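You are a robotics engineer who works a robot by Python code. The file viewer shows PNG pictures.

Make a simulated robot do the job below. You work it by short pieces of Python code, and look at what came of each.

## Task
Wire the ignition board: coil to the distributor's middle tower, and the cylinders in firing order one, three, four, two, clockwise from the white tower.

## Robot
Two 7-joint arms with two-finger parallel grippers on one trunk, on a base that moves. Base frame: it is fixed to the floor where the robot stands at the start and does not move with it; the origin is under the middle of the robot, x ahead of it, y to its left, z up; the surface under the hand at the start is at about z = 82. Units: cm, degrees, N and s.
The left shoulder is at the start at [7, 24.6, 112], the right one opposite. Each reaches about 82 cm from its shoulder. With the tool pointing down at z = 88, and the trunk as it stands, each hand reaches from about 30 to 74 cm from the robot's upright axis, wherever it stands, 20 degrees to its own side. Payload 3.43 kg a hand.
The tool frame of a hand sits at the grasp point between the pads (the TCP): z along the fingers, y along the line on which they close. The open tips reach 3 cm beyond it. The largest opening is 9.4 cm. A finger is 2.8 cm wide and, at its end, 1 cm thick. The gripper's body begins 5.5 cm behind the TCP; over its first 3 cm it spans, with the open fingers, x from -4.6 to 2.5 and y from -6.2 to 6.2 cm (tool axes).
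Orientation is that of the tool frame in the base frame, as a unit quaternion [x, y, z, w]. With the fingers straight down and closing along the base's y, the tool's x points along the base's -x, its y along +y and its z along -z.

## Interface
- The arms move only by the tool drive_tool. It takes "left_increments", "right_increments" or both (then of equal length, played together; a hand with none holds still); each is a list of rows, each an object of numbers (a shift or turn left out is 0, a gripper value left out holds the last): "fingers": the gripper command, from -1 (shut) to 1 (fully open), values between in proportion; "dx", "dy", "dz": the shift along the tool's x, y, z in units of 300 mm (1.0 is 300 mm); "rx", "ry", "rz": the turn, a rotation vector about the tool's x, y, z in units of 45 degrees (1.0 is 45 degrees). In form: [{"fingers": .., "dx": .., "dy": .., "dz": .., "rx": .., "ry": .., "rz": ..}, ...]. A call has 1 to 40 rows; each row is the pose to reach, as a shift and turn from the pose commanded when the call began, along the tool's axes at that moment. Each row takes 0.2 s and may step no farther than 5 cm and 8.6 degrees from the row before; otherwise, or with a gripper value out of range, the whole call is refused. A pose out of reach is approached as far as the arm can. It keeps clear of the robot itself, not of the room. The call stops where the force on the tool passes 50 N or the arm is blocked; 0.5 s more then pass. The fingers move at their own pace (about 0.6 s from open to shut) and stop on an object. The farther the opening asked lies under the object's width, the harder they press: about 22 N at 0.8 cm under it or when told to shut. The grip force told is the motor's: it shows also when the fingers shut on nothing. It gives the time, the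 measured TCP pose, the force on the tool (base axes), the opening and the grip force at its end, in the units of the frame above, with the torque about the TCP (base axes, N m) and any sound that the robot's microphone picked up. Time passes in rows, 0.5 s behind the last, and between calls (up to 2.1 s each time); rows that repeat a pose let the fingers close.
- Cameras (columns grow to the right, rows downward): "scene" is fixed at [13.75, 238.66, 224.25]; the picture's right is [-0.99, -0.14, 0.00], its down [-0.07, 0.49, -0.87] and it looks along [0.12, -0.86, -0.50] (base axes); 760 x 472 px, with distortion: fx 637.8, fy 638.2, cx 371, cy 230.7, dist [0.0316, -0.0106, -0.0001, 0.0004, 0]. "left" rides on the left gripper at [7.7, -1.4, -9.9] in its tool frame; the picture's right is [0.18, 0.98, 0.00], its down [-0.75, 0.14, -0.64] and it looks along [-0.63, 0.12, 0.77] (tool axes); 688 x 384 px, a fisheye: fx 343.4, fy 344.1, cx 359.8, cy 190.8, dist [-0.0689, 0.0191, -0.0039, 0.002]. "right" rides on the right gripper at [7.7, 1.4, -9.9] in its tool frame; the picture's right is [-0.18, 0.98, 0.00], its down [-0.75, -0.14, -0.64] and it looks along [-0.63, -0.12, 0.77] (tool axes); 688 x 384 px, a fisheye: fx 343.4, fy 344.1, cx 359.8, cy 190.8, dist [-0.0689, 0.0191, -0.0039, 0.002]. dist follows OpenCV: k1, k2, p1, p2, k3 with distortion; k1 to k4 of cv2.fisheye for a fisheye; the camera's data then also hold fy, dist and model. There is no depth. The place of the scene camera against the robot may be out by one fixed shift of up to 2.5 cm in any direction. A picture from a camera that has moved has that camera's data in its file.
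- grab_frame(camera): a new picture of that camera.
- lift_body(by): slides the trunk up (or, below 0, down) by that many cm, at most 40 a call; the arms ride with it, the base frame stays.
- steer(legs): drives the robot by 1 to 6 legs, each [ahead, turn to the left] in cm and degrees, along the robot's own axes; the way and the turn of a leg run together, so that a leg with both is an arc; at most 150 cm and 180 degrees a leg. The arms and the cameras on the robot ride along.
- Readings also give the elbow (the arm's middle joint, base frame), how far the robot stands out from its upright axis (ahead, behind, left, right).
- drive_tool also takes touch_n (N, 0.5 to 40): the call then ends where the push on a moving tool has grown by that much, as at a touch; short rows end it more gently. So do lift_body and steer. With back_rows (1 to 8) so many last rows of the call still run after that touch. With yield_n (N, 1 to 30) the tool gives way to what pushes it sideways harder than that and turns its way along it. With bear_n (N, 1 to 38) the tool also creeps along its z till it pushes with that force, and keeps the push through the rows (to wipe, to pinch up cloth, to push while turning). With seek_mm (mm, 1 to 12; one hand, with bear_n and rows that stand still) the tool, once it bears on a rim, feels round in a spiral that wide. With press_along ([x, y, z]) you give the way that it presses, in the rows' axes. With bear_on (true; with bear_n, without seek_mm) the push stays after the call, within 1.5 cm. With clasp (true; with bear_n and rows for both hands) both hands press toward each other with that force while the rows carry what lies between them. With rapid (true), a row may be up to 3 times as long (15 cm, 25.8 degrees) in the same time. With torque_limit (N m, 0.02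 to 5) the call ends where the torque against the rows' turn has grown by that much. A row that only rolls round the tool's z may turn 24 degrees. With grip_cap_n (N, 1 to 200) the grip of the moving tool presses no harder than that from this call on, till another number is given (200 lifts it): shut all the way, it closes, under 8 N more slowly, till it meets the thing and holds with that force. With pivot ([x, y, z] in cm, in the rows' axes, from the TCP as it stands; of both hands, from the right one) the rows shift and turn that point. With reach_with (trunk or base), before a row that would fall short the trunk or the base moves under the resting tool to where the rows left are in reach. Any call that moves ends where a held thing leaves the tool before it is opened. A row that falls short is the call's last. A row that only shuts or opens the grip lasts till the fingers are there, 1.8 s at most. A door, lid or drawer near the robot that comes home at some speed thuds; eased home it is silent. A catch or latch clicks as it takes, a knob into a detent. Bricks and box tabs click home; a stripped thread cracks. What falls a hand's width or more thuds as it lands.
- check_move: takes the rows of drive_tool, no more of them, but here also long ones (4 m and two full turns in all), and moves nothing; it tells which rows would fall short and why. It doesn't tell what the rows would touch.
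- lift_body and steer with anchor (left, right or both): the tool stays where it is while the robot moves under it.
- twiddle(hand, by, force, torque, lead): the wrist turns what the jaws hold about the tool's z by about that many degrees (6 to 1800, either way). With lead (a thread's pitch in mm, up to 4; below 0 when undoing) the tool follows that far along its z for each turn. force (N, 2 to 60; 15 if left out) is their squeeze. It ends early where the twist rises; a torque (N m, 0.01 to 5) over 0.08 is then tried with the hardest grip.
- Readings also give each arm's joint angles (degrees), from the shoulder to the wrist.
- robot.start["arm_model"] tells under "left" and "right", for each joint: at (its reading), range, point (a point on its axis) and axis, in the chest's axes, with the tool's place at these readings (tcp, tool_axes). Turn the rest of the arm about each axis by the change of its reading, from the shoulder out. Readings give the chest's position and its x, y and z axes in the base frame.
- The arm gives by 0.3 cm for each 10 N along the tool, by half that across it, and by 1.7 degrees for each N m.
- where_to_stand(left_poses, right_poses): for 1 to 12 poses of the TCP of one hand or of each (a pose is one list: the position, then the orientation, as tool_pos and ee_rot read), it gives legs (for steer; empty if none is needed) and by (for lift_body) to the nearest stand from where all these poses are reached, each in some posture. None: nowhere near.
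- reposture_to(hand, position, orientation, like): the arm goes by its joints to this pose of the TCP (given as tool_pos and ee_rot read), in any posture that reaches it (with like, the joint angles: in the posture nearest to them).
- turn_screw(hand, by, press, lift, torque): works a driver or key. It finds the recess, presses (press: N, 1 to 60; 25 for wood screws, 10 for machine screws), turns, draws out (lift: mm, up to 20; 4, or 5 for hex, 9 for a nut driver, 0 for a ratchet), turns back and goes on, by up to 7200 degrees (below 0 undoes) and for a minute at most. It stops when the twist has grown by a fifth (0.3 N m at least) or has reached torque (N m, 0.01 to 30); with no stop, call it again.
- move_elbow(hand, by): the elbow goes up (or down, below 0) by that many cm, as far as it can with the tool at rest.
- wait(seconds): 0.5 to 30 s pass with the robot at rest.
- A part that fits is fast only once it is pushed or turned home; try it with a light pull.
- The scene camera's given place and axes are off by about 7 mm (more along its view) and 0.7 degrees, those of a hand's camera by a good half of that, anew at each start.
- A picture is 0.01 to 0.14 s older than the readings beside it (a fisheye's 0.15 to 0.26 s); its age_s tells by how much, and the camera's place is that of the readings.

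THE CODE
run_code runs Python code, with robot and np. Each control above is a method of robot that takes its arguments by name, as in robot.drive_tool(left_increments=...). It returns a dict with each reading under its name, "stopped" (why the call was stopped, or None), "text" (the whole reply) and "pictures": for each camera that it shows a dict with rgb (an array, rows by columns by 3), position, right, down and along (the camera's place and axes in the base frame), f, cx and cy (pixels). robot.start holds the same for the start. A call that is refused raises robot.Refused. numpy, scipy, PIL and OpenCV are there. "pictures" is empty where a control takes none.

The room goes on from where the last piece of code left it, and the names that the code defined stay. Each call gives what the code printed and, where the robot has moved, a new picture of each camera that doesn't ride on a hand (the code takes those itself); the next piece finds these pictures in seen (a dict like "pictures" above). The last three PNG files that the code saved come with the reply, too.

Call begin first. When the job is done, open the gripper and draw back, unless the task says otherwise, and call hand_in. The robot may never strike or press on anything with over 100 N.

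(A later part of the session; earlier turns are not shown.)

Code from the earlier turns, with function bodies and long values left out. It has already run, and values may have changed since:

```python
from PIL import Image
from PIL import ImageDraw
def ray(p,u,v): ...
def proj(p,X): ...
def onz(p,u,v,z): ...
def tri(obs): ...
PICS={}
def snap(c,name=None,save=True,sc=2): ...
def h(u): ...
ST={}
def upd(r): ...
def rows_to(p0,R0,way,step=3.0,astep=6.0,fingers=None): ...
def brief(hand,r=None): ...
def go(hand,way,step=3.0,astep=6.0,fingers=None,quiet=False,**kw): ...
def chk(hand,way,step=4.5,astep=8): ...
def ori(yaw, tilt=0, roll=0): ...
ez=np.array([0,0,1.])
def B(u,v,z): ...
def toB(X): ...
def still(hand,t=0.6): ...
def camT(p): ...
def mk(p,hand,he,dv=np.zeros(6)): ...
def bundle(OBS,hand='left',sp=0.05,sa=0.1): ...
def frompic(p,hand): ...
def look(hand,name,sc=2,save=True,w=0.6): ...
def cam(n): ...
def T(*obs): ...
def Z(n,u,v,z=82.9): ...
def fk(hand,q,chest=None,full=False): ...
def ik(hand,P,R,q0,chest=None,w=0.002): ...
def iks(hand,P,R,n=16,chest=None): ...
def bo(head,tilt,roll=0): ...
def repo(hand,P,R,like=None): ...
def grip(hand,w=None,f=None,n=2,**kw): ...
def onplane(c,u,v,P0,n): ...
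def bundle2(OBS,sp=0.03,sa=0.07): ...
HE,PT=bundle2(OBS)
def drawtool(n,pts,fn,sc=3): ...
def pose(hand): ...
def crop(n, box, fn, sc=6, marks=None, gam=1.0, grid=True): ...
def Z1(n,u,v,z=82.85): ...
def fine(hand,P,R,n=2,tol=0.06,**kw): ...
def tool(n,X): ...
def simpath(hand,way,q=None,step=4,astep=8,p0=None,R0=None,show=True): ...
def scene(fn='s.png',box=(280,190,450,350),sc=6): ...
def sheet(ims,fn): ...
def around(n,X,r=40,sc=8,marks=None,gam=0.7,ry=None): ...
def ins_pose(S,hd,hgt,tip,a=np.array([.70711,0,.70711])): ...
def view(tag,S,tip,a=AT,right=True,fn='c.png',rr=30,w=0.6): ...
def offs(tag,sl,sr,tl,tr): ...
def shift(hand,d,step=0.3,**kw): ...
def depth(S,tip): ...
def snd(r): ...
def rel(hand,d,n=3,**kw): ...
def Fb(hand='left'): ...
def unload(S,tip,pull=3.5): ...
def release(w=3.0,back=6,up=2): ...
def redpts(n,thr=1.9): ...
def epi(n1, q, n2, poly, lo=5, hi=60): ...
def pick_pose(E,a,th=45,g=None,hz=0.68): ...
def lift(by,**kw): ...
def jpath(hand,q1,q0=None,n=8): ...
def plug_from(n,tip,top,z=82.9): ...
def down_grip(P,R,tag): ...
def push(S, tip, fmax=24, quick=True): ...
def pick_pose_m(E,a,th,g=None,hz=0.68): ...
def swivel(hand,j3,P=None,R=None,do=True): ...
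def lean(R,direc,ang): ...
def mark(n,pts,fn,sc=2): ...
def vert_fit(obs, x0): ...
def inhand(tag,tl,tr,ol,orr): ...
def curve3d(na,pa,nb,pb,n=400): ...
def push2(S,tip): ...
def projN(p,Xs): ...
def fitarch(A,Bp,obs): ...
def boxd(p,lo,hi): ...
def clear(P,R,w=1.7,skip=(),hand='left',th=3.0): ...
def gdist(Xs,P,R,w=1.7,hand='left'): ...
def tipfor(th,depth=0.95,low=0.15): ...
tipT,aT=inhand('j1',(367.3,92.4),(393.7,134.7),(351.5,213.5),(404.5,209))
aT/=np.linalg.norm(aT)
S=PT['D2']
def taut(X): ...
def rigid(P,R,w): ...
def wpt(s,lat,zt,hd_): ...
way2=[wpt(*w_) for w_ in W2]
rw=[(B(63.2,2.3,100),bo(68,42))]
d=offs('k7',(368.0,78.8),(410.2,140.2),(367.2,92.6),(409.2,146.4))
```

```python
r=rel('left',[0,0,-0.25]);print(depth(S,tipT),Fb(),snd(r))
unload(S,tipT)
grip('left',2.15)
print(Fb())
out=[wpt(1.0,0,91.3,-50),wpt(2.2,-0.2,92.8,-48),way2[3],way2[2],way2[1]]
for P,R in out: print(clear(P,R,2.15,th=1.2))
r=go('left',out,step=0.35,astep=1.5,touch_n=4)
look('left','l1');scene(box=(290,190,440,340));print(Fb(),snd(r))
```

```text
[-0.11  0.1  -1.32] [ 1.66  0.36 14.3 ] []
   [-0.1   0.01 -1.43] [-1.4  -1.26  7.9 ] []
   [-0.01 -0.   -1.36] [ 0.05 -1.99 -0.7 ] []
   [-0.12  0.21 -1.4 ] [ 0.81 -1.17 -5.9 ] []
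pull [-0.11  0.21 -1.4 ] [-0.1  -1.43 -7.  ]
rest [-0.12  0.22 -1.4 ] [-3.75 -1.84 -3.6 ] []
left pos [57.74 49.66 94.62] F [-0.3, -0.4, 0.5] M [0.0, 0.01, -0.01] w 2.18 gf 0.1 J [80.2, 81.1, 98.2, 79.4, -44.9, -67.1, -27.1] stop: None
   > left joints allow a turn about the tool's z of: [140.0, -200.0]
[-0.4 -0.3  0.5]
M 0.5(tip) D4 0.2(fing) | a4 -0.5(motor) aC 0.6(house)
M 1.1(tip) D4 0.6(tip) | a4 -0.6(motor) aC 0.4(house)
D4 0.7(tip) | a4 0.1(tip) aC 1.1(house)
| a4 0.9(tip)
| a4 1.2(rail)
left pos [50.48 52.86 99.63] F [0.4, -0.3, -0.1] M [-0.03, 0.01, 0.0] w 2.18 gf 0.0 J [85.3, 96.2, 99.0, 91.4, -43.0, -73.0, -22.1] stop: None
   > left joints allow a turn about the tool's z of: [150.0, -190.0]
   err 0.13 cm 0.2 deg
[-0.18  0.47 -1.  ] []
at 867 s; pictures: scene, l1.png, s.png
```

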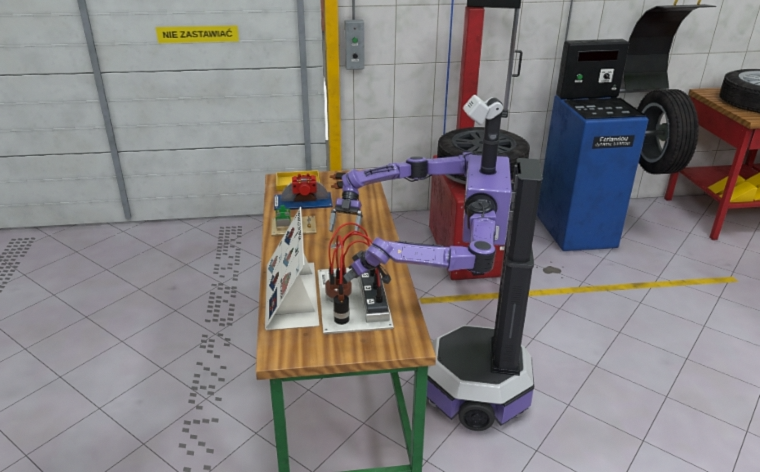

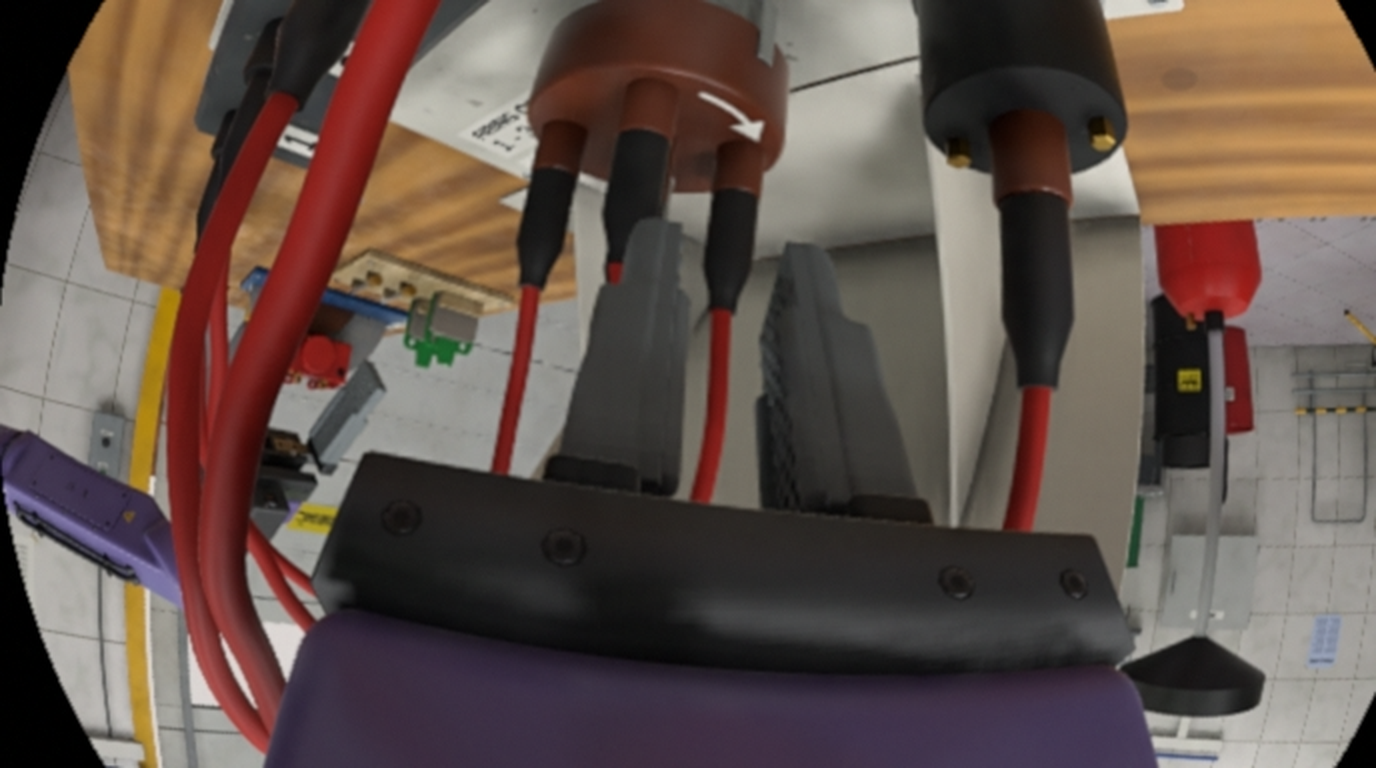

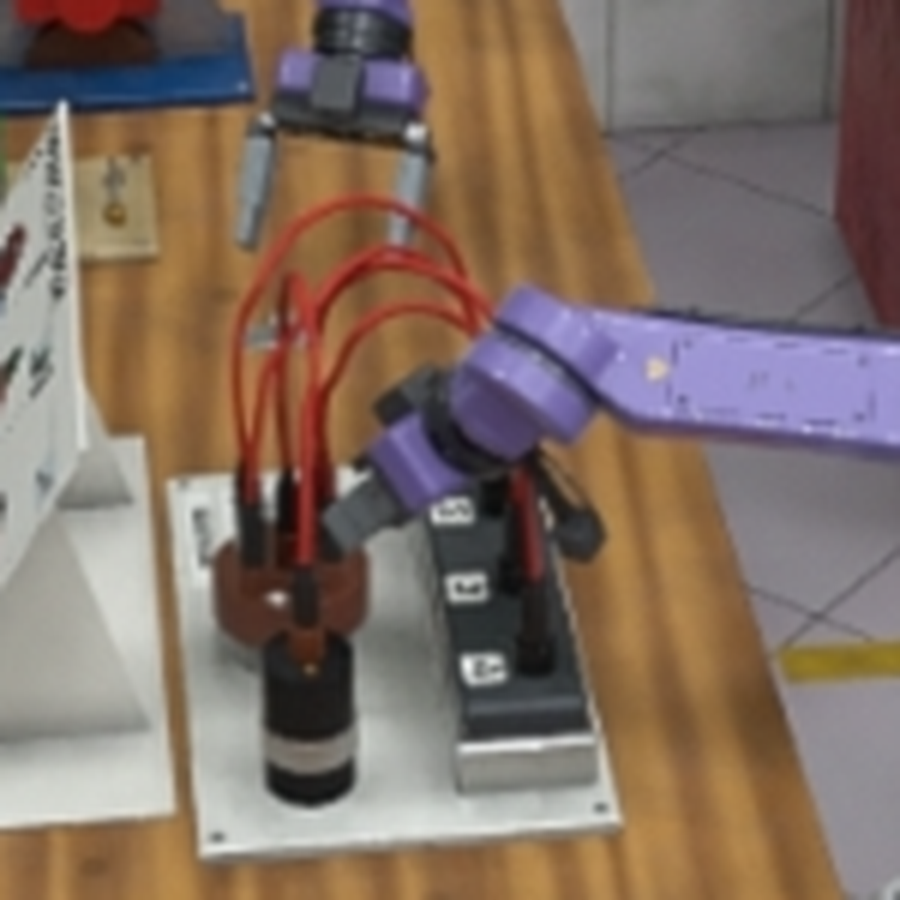

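```python
out=[ins_pose(B(61.5,42,97),-56,0,tipT,aT),ins_pose(B(58.5,50,96),-62,0,tipT,aT)]
for P,R in out: print(clear(P,R,2.2,th=4))
if 'every row' in chk('left',out)['text']:
    r=go('left',out,step=0.8,astep=2,touch_n=4)
grip('left',f=1)
look('left','m1');look('right','m1r',w=0)
def plugs(tag,keys,fn,sc=5):
    ims=[]
    for k in keys:
        X=PT[k]+1.2*ez;q=proj(cam(tag),X);d=np.linalg.norm(X-cam(tag)['position']);r=int(343*3.6/d)
        im=Image.fromarray(PICS[tag]['rgb']).crop((int(q[0]-r*0.7),int(q[1]-r),int(q[0]+r*0.7),int(q[1]+r))).rotate(180).resize((280,400),Image.BICUBIC)
        im=Image.fromarray((255*(np.asarray(im)/255.)**0.65).astype(np.uint8));ImageDraw.Draw(im).text((4,4),k,fill=(255,255,0));ims.append(im)
    W_=Image.new('RGB',(280*len(ims),400))
    for i,im in enumerate(ims): W_.paste(im,(280*i,0))
    W_.save(fn)
from PIL import ImageDraw
plugs('m1',['C','D2','D4','D3','P4'],'c.png')
```

```text
C 3.7(tip) | aC 3.6(tip)
|
4 every row is in reach
left pos [ 41.16  65.51 100.7 ] F [-0.9, -0.7, -0.6] M [0.03, 0.01, 0.05] w 2.18 gf 0.1 J [89.2, 97.1, 98.1, 64.1, -19.3, -106.5, -43.4] stop: None
   > left joints allow a turn about the tool's z of: [130.0, -220.0]
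   err 0.17 cm 0.3 deg
left pos [ 41.21  65.48 100.65] F [0.0, 0.3, 0.3] M [0.04, 0.04, -0.01] w 9.39 gf 0.0 J [89.2, 97.1, 98.0, 64.1, -19.3, -106.4, -43.5] stop: None
   > left joints allow a turn about the tool's z of: [130.0, -220.0]
at 875 s; pictures: scene, m1.png, m1r.png, c.png
```

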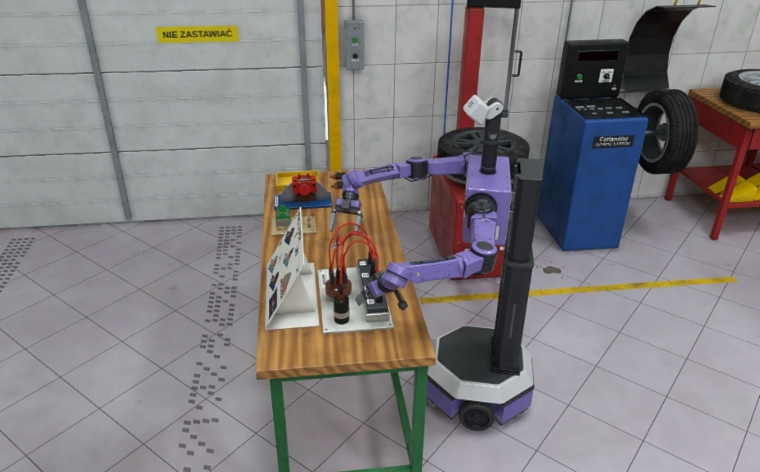

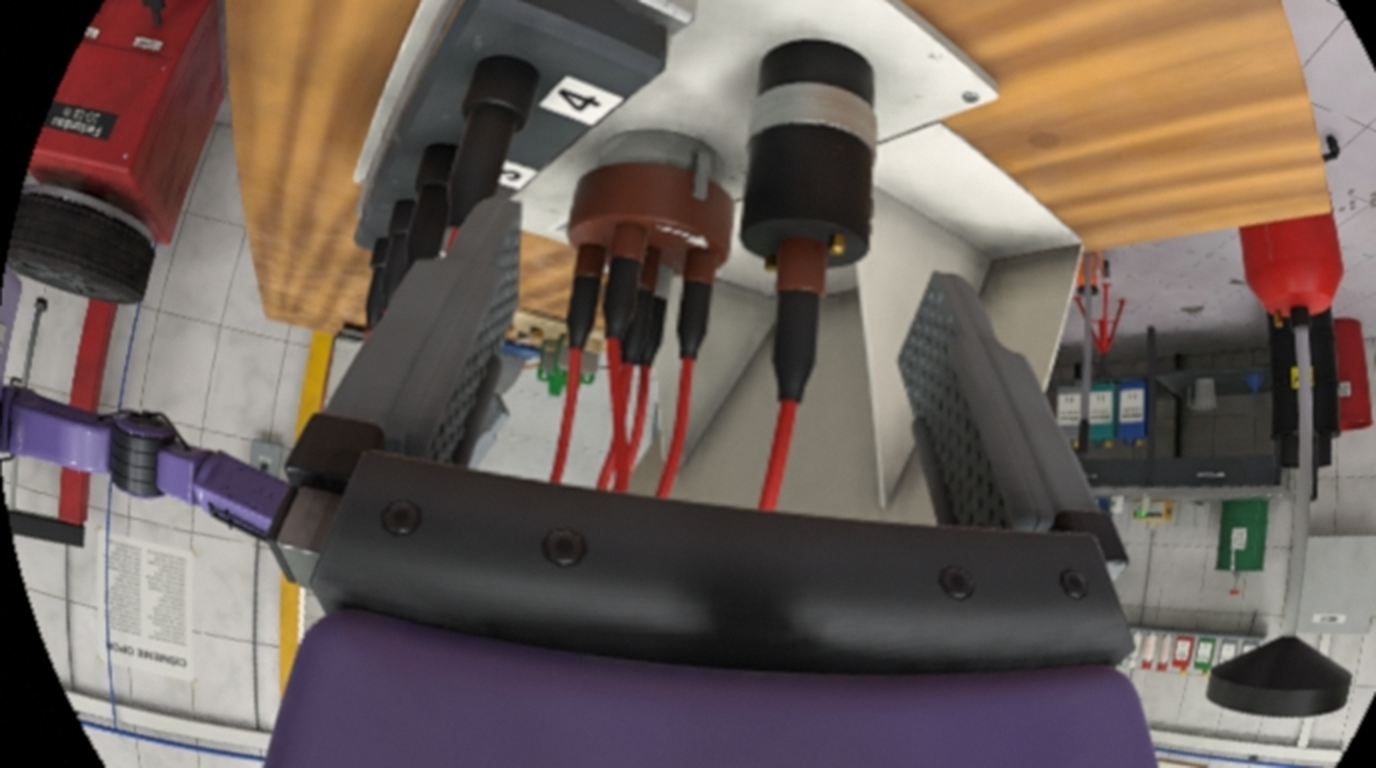

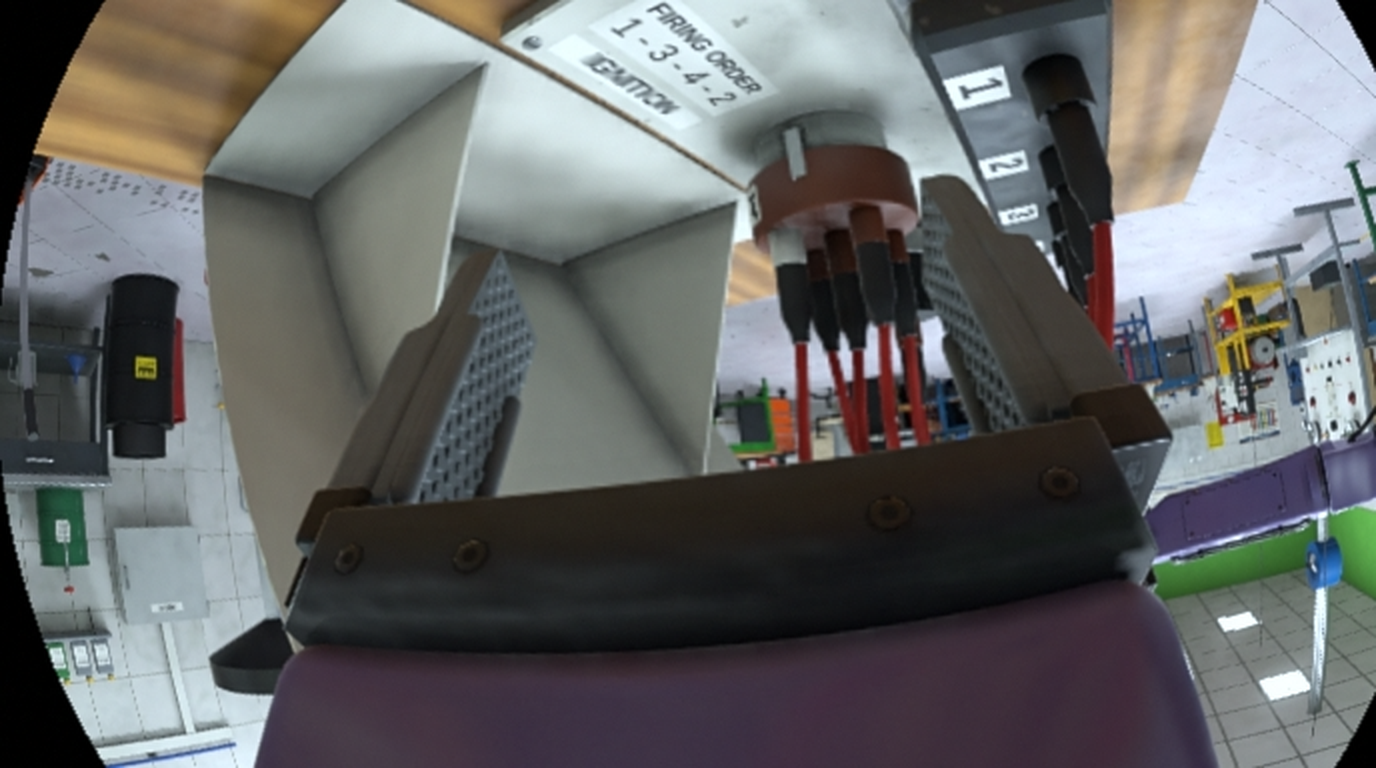

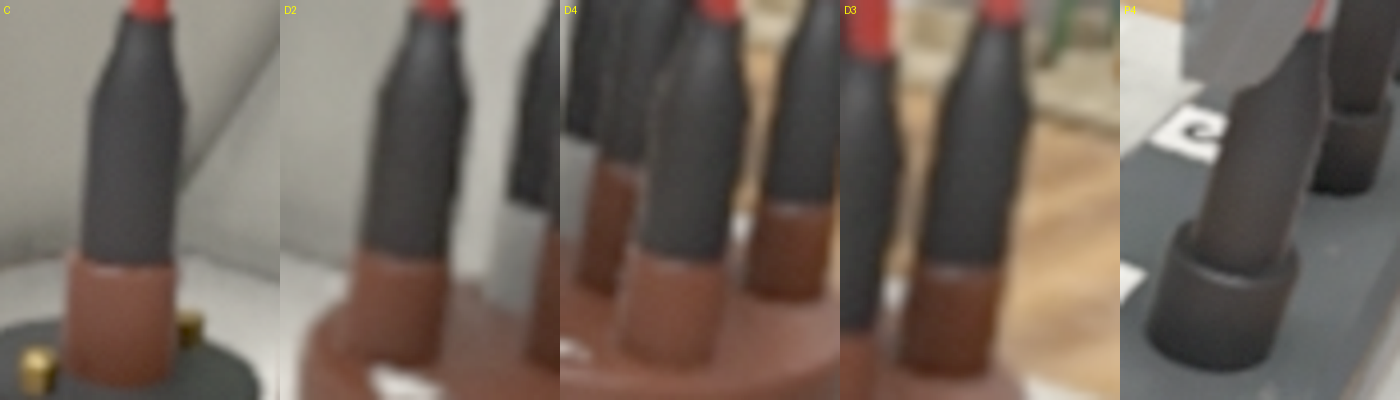

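```python
lw=[(B(53,55,105),bo(-60,45)),(B(40,52,108),bo(-55,40))]
simpath('left',lw)
if 'every row' in chk('left',lw)['text']: go('left',lw,step=2)
rw=[(B(52,0,103),bo(58,42)),(B(41,8,100),bo(45,45)),(B(40,19,96),bo(32,52))]
simpath('right',rw)
if 'every row' in chk('right',rw)['text']: go('right',rw,step=2)
look('right','m2r')
plugs('m1r',['W','D2','M','D3','P1'],'c2.png')
plugs('m2r',['P1','P2','P3','P4','C'],'c.png')
```

```text
[ 53.  55. 105.] [  91.  104.  103.   65.  -13. -116.  -38.] maxerr 0.00 maxstep 5 elbow [ 18.  51. 112.]
[ 40.  52. 108.] [  90.  131.  108.   97.  -12. -115.  -27.] maxerr 0.00 maxstep 10 elbow [  4.  49. 112.]
6 every row is in reach
left pos [ 24.15  60.99 107.92] F [0.8, -0.1, 0.0] M [-0.01, -0.01, -0.01] w 9.39 gf 0.0 J [85.7, 131.3, 110.3, 95.7, -10.4, -113.0, -29.7] stop: None
   > left joints allow a turn about the tool's z of: [190.0, -240.0]
   err 0.10 cm 0.3 deg
[ 52.   0. 103.] [ 97.  15.  93.  91. -68. -62.  19.] maxerr 0.00 maxstep 23 elbow [ 26. -38. 114.]
[ 41.   8. 100.] [102.   8.  86. 112. -99. -62.  73.] maxerr 0.00 maxstep 14 elbow [ 27. -35. 117.]
[40. 19. 96.] [  99.  -17.   82.   97. -115.  -75.  105.] maxerr 0.00 maxstep 12 elbow [ 29. -22. 114.]
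10 every row is in reach
right pos [33.08 29.35 96.17] F [0.5, -0.6, -0.6] M [0.03, 0.01, -0.01] w 9.34 gf 0.0 J [104.0, -18.2, 79.8, 97.3, -113.6, -70.7, 107.1] stop: None
   > right joints allow a turn about the tool's z of: [90.0, -60.0]
   err 0.27 cm 0.3 deg
at 883 s; pictures: scene, m2r.png, c2.png, c.png
```

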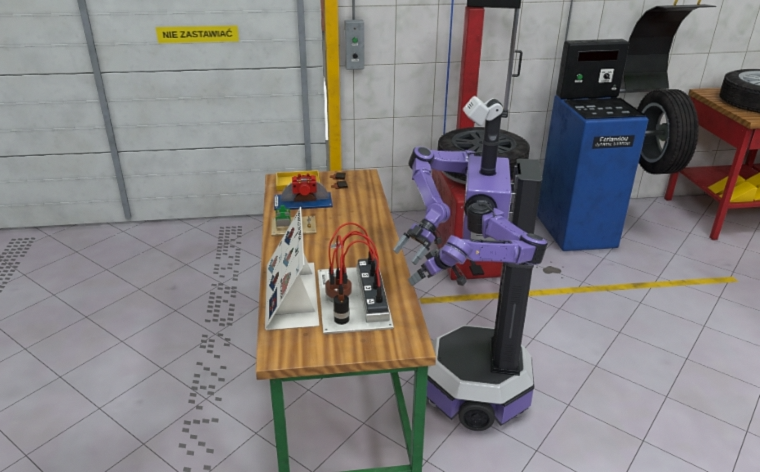

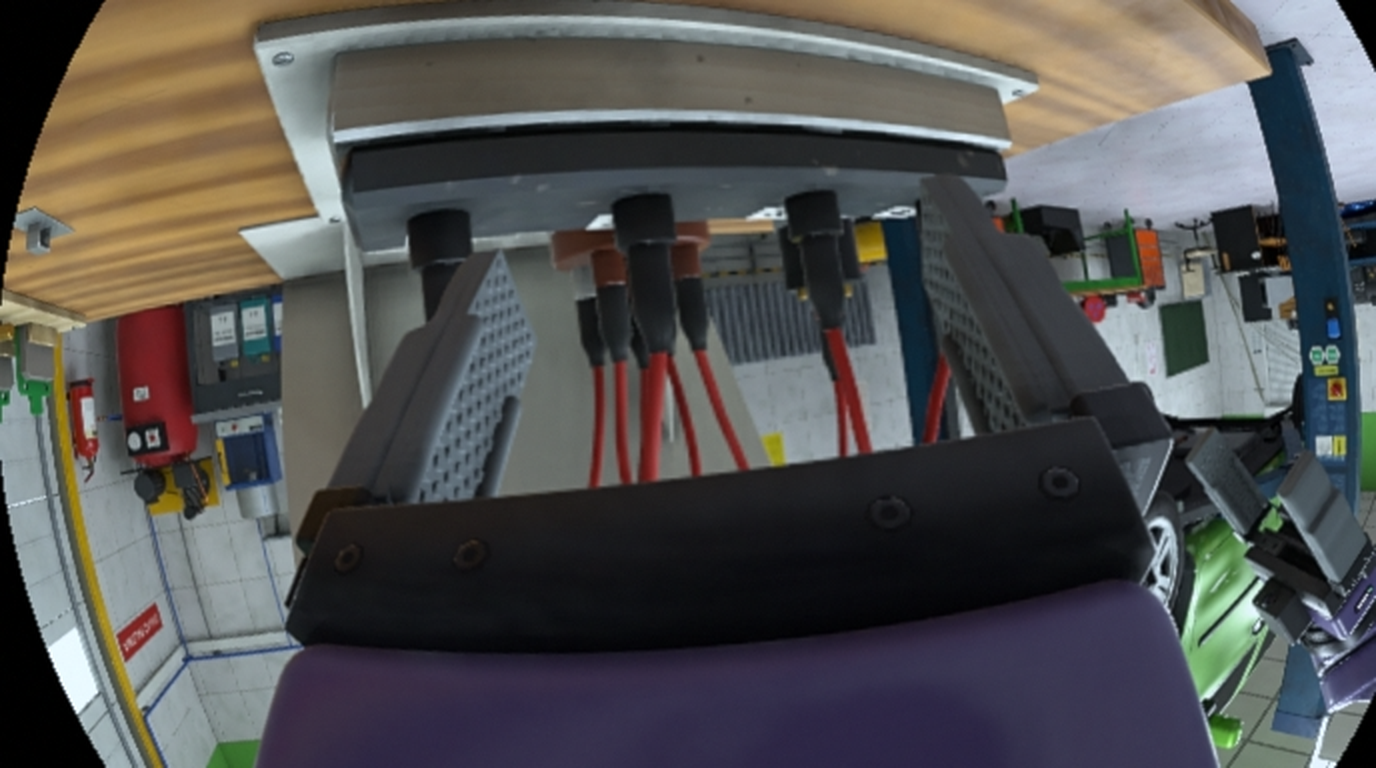

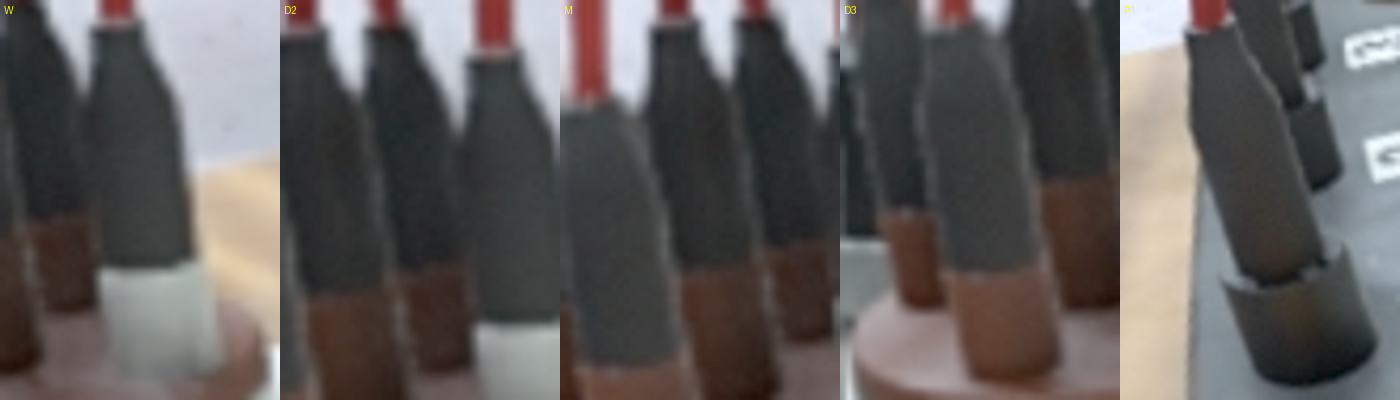

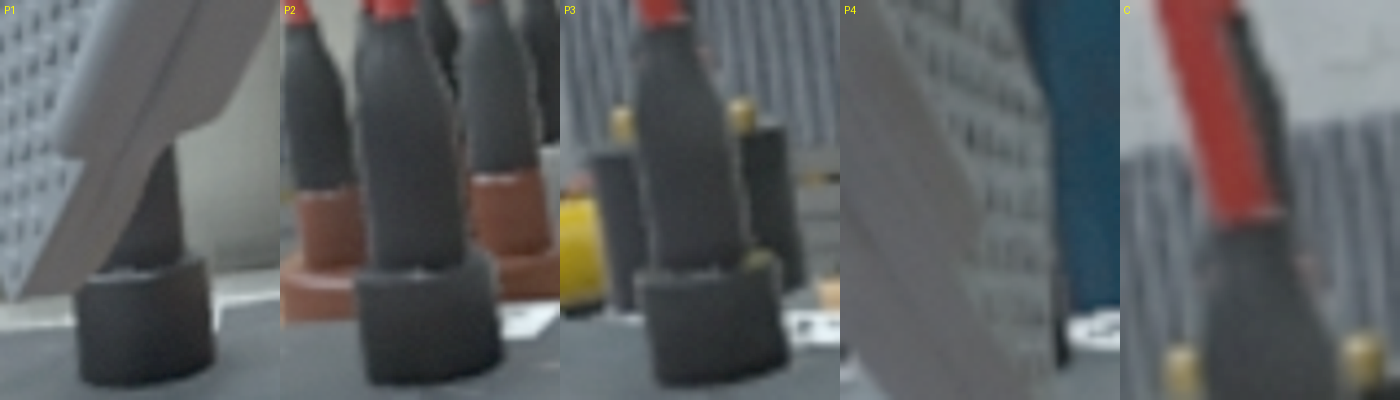

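```python
rw=[(B(38,15,104),bo(36,52)),(B(39,15,114),bo(38,42))]
if 'every row' in chk('right',rw)['text']: go('right',rw,step=2)
look('right','m3r',save=False)
Image.fromarray(PICS['m3r']['rgb']).rotate(180).crop((170,130,520,384)).resize((1400,1016),Image.LANCZOS).save('o.png')
rw=[(B(36,-5,110),bo(40,35)),(B(36,-22,108),bo(30,20))]
if 'every row' in chk('right',rw)['text']: go('right',rw)
r=upd(robot.wait(seconds=5));print(snd(r),ST['left_grip_width'],ST['right_grip_width'],toB(pose('left')[0]),toB(pose('right')[0]))
now=robot.grab_frame(camera='scene')['pictures']['scene']['rgb'];st=robot.start['pictures']['scene']['rgb']
box=(245,155,445,385)
im=Image.new('RGB',(1600,920));im.paste(Image.fromarray(st).crop(box).resize((800,920),Image.LANCZOS),(0,0));im.paste(Image.fromarray(now).crop(box).resize((800,920),Image.LANCZOS),(800,0));im.save('cmp.png')
```

```text
6 every row is in reach
right pos [ 33.3   25.08 114.06] F [-0.6, -0.1, 0.6] M [-0.01, 0.03, -0.01] w 9.34 gf 0.0 J [117.5, -7.5, 101.1, 93.2, -72.3, -81.8, 79.1] stop: None
   > right joints allow a turn about the tool's z of: [130.0, -250.0]
   err 0.14 cm 0.4 deg
9 every row is in reach
right pos [ 40.8  -11.01 107.96] F [0.8, 0.0, 0.1] M [-0.04, -0.02, 0.01] w 9.34 gf 0.1 J [109.4, 54.1, 98.6, 125.3, -43.9, -102.1, 60.0] stop: None
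   > right joints allow a turn about the tool's z of: [150.0, -270.0]
   err 0.31 cm 0.3 deg
[] 9.39 9.34 [ 40.11  52.01 107.96] [ 36.19 -21.89 107.85]
at 895 s; pictures: scene, o.png, cmp.png
```

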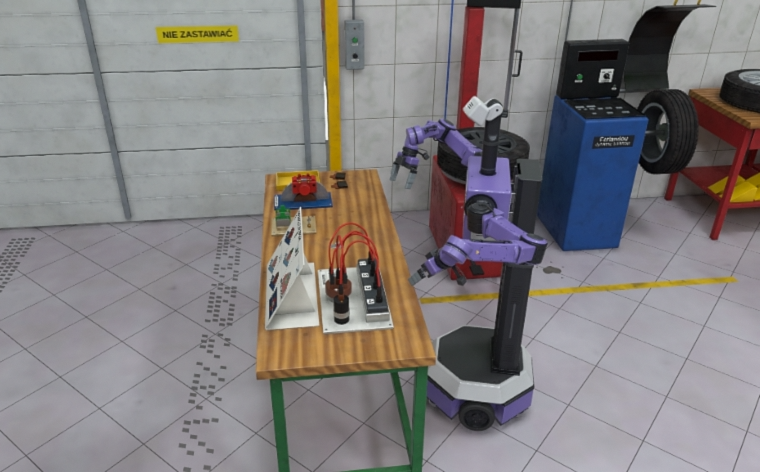

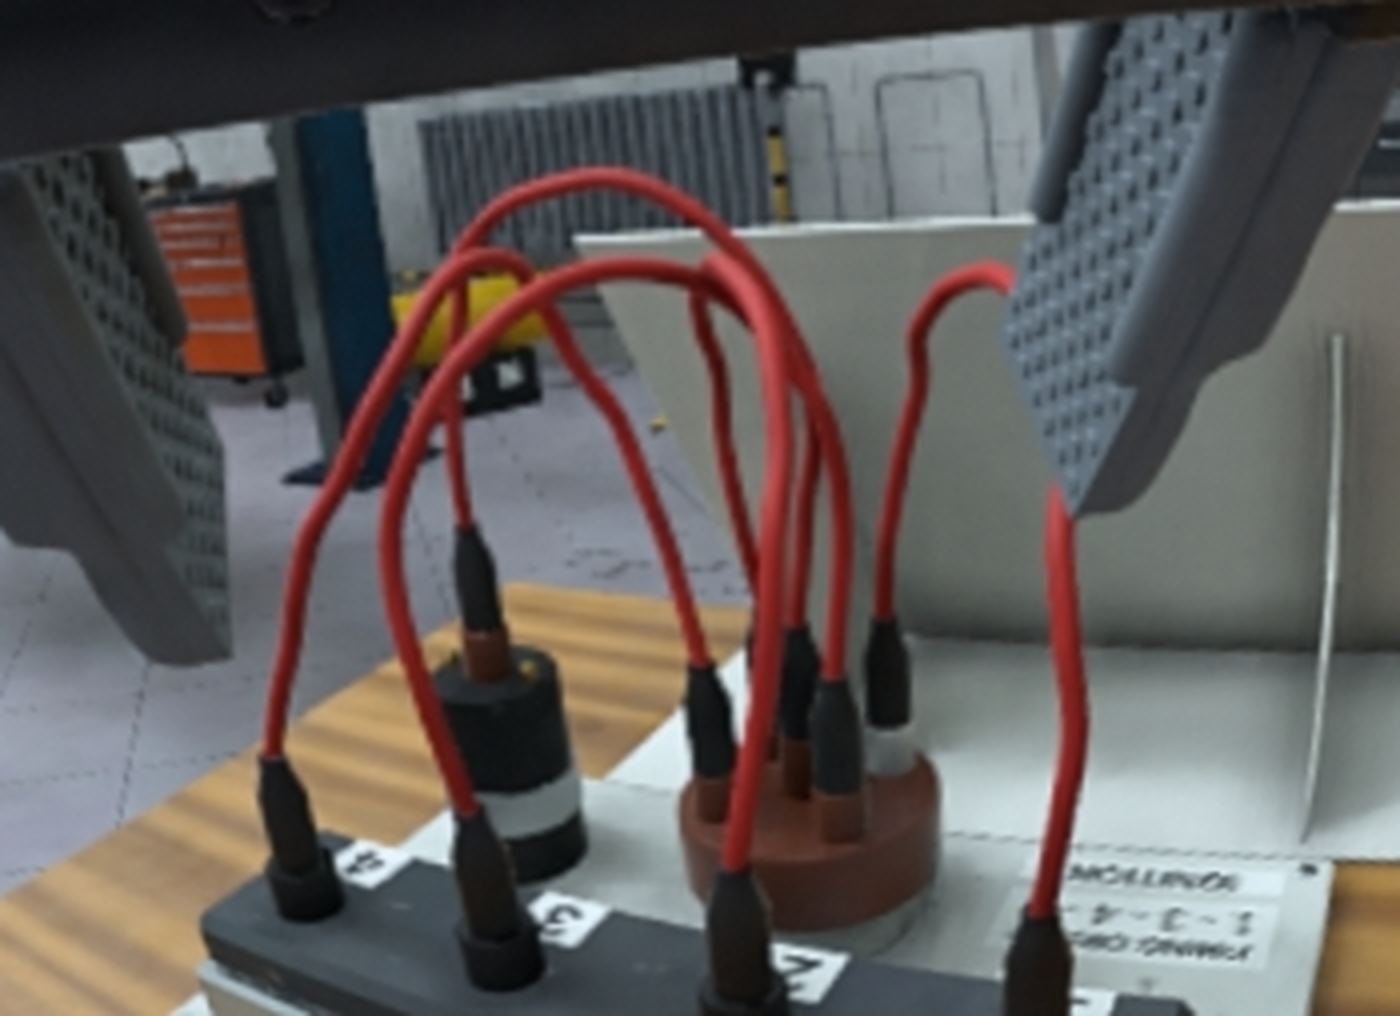

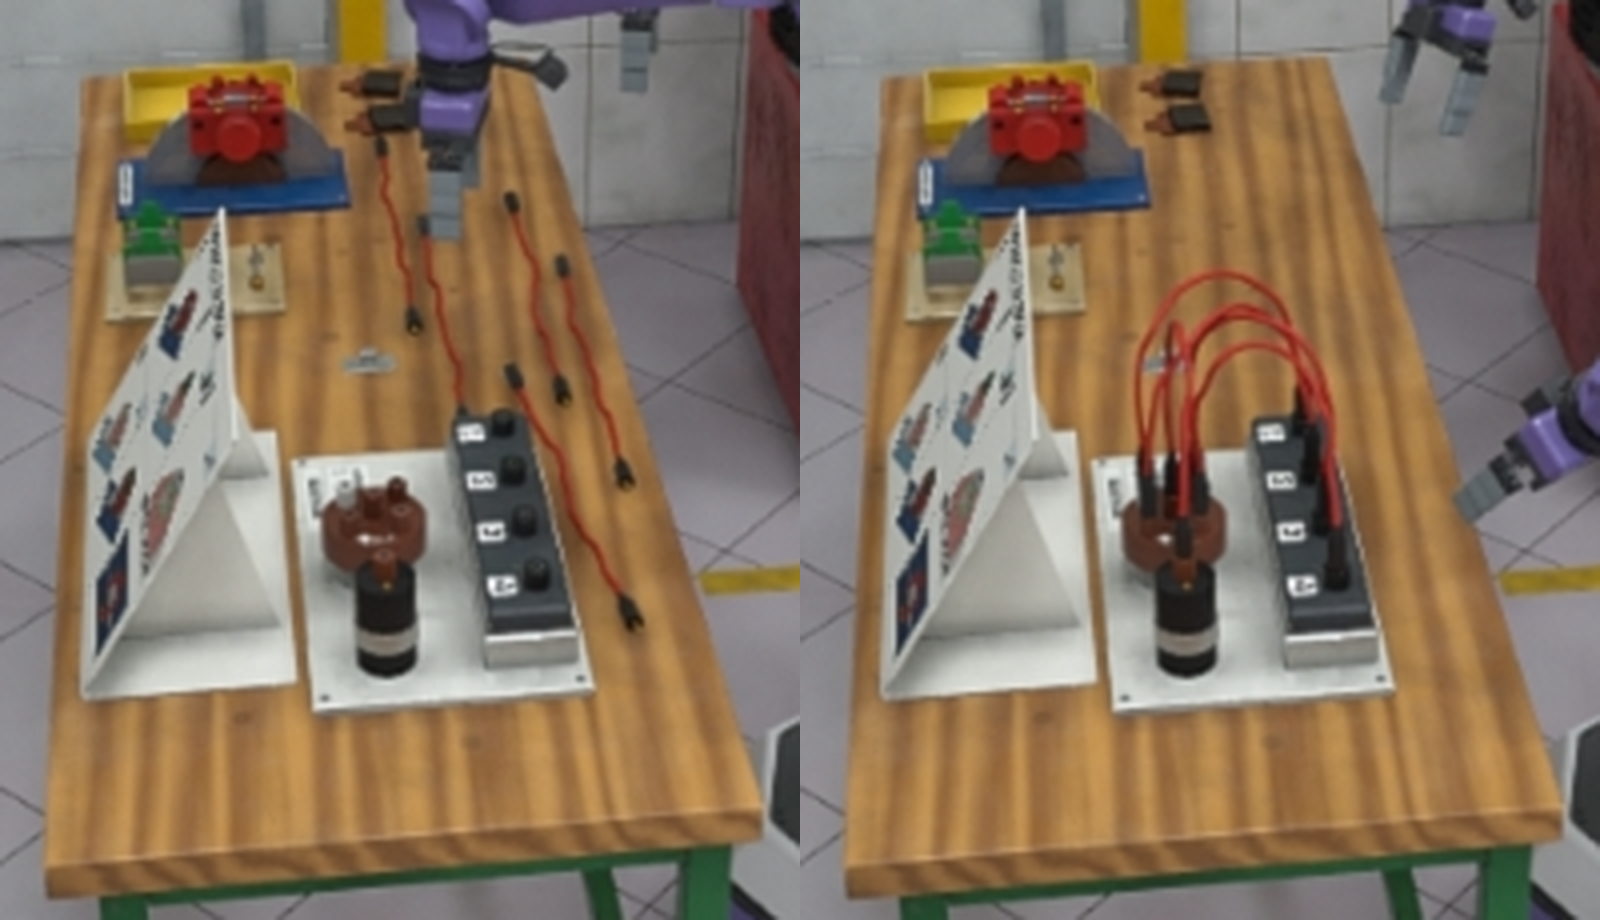

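```python
lw=[(B(34,62,112),bo(-30,30))]
simpath('left',lw)
if 'every row' in chk('left',lw)['text']: go('left',lw)
r=upd(robot.wait(seconds=2));print(snd(r));scene()
```

```text
[ 34.  62. 112.] [  75.  139.  119.   85.  -15. -116.  -19.] maxerr 0.00 maxstep 3 elbow [  1.  47. 117.]
4 every row is in reach
left pos [ 15.73  69.19 111.98] F [-0.2, 0.8, 0.3] M [-0.01, 0.05, -0.01] w 9.39 gf 0.1 J [75.0, 138.5, 118.5, 84.7, -14.6, -115.6, -19.0] stop: None
   > left joints allow a turn about the tool's z of: [190.0, -210.0]
   err 0.10 cm 0.5 deg
[]
at 898 s; pictures: scene, s.png
```

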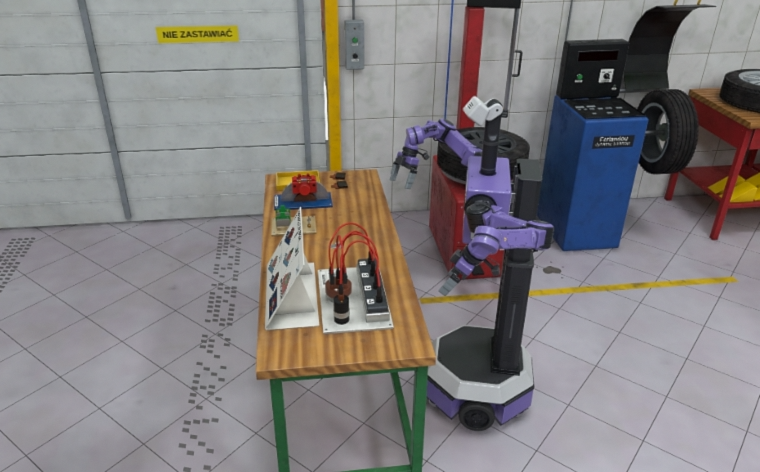

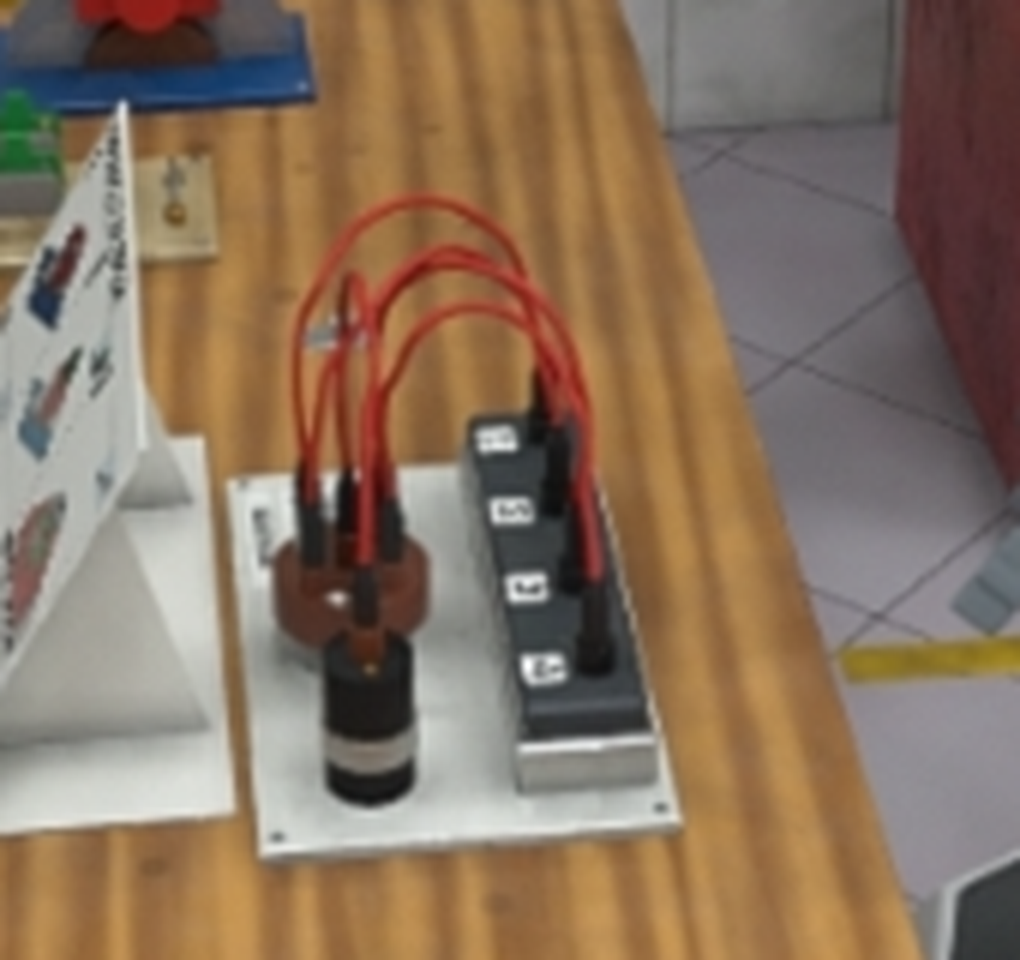

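Request:
hand_in()

```text
Handed in.
```

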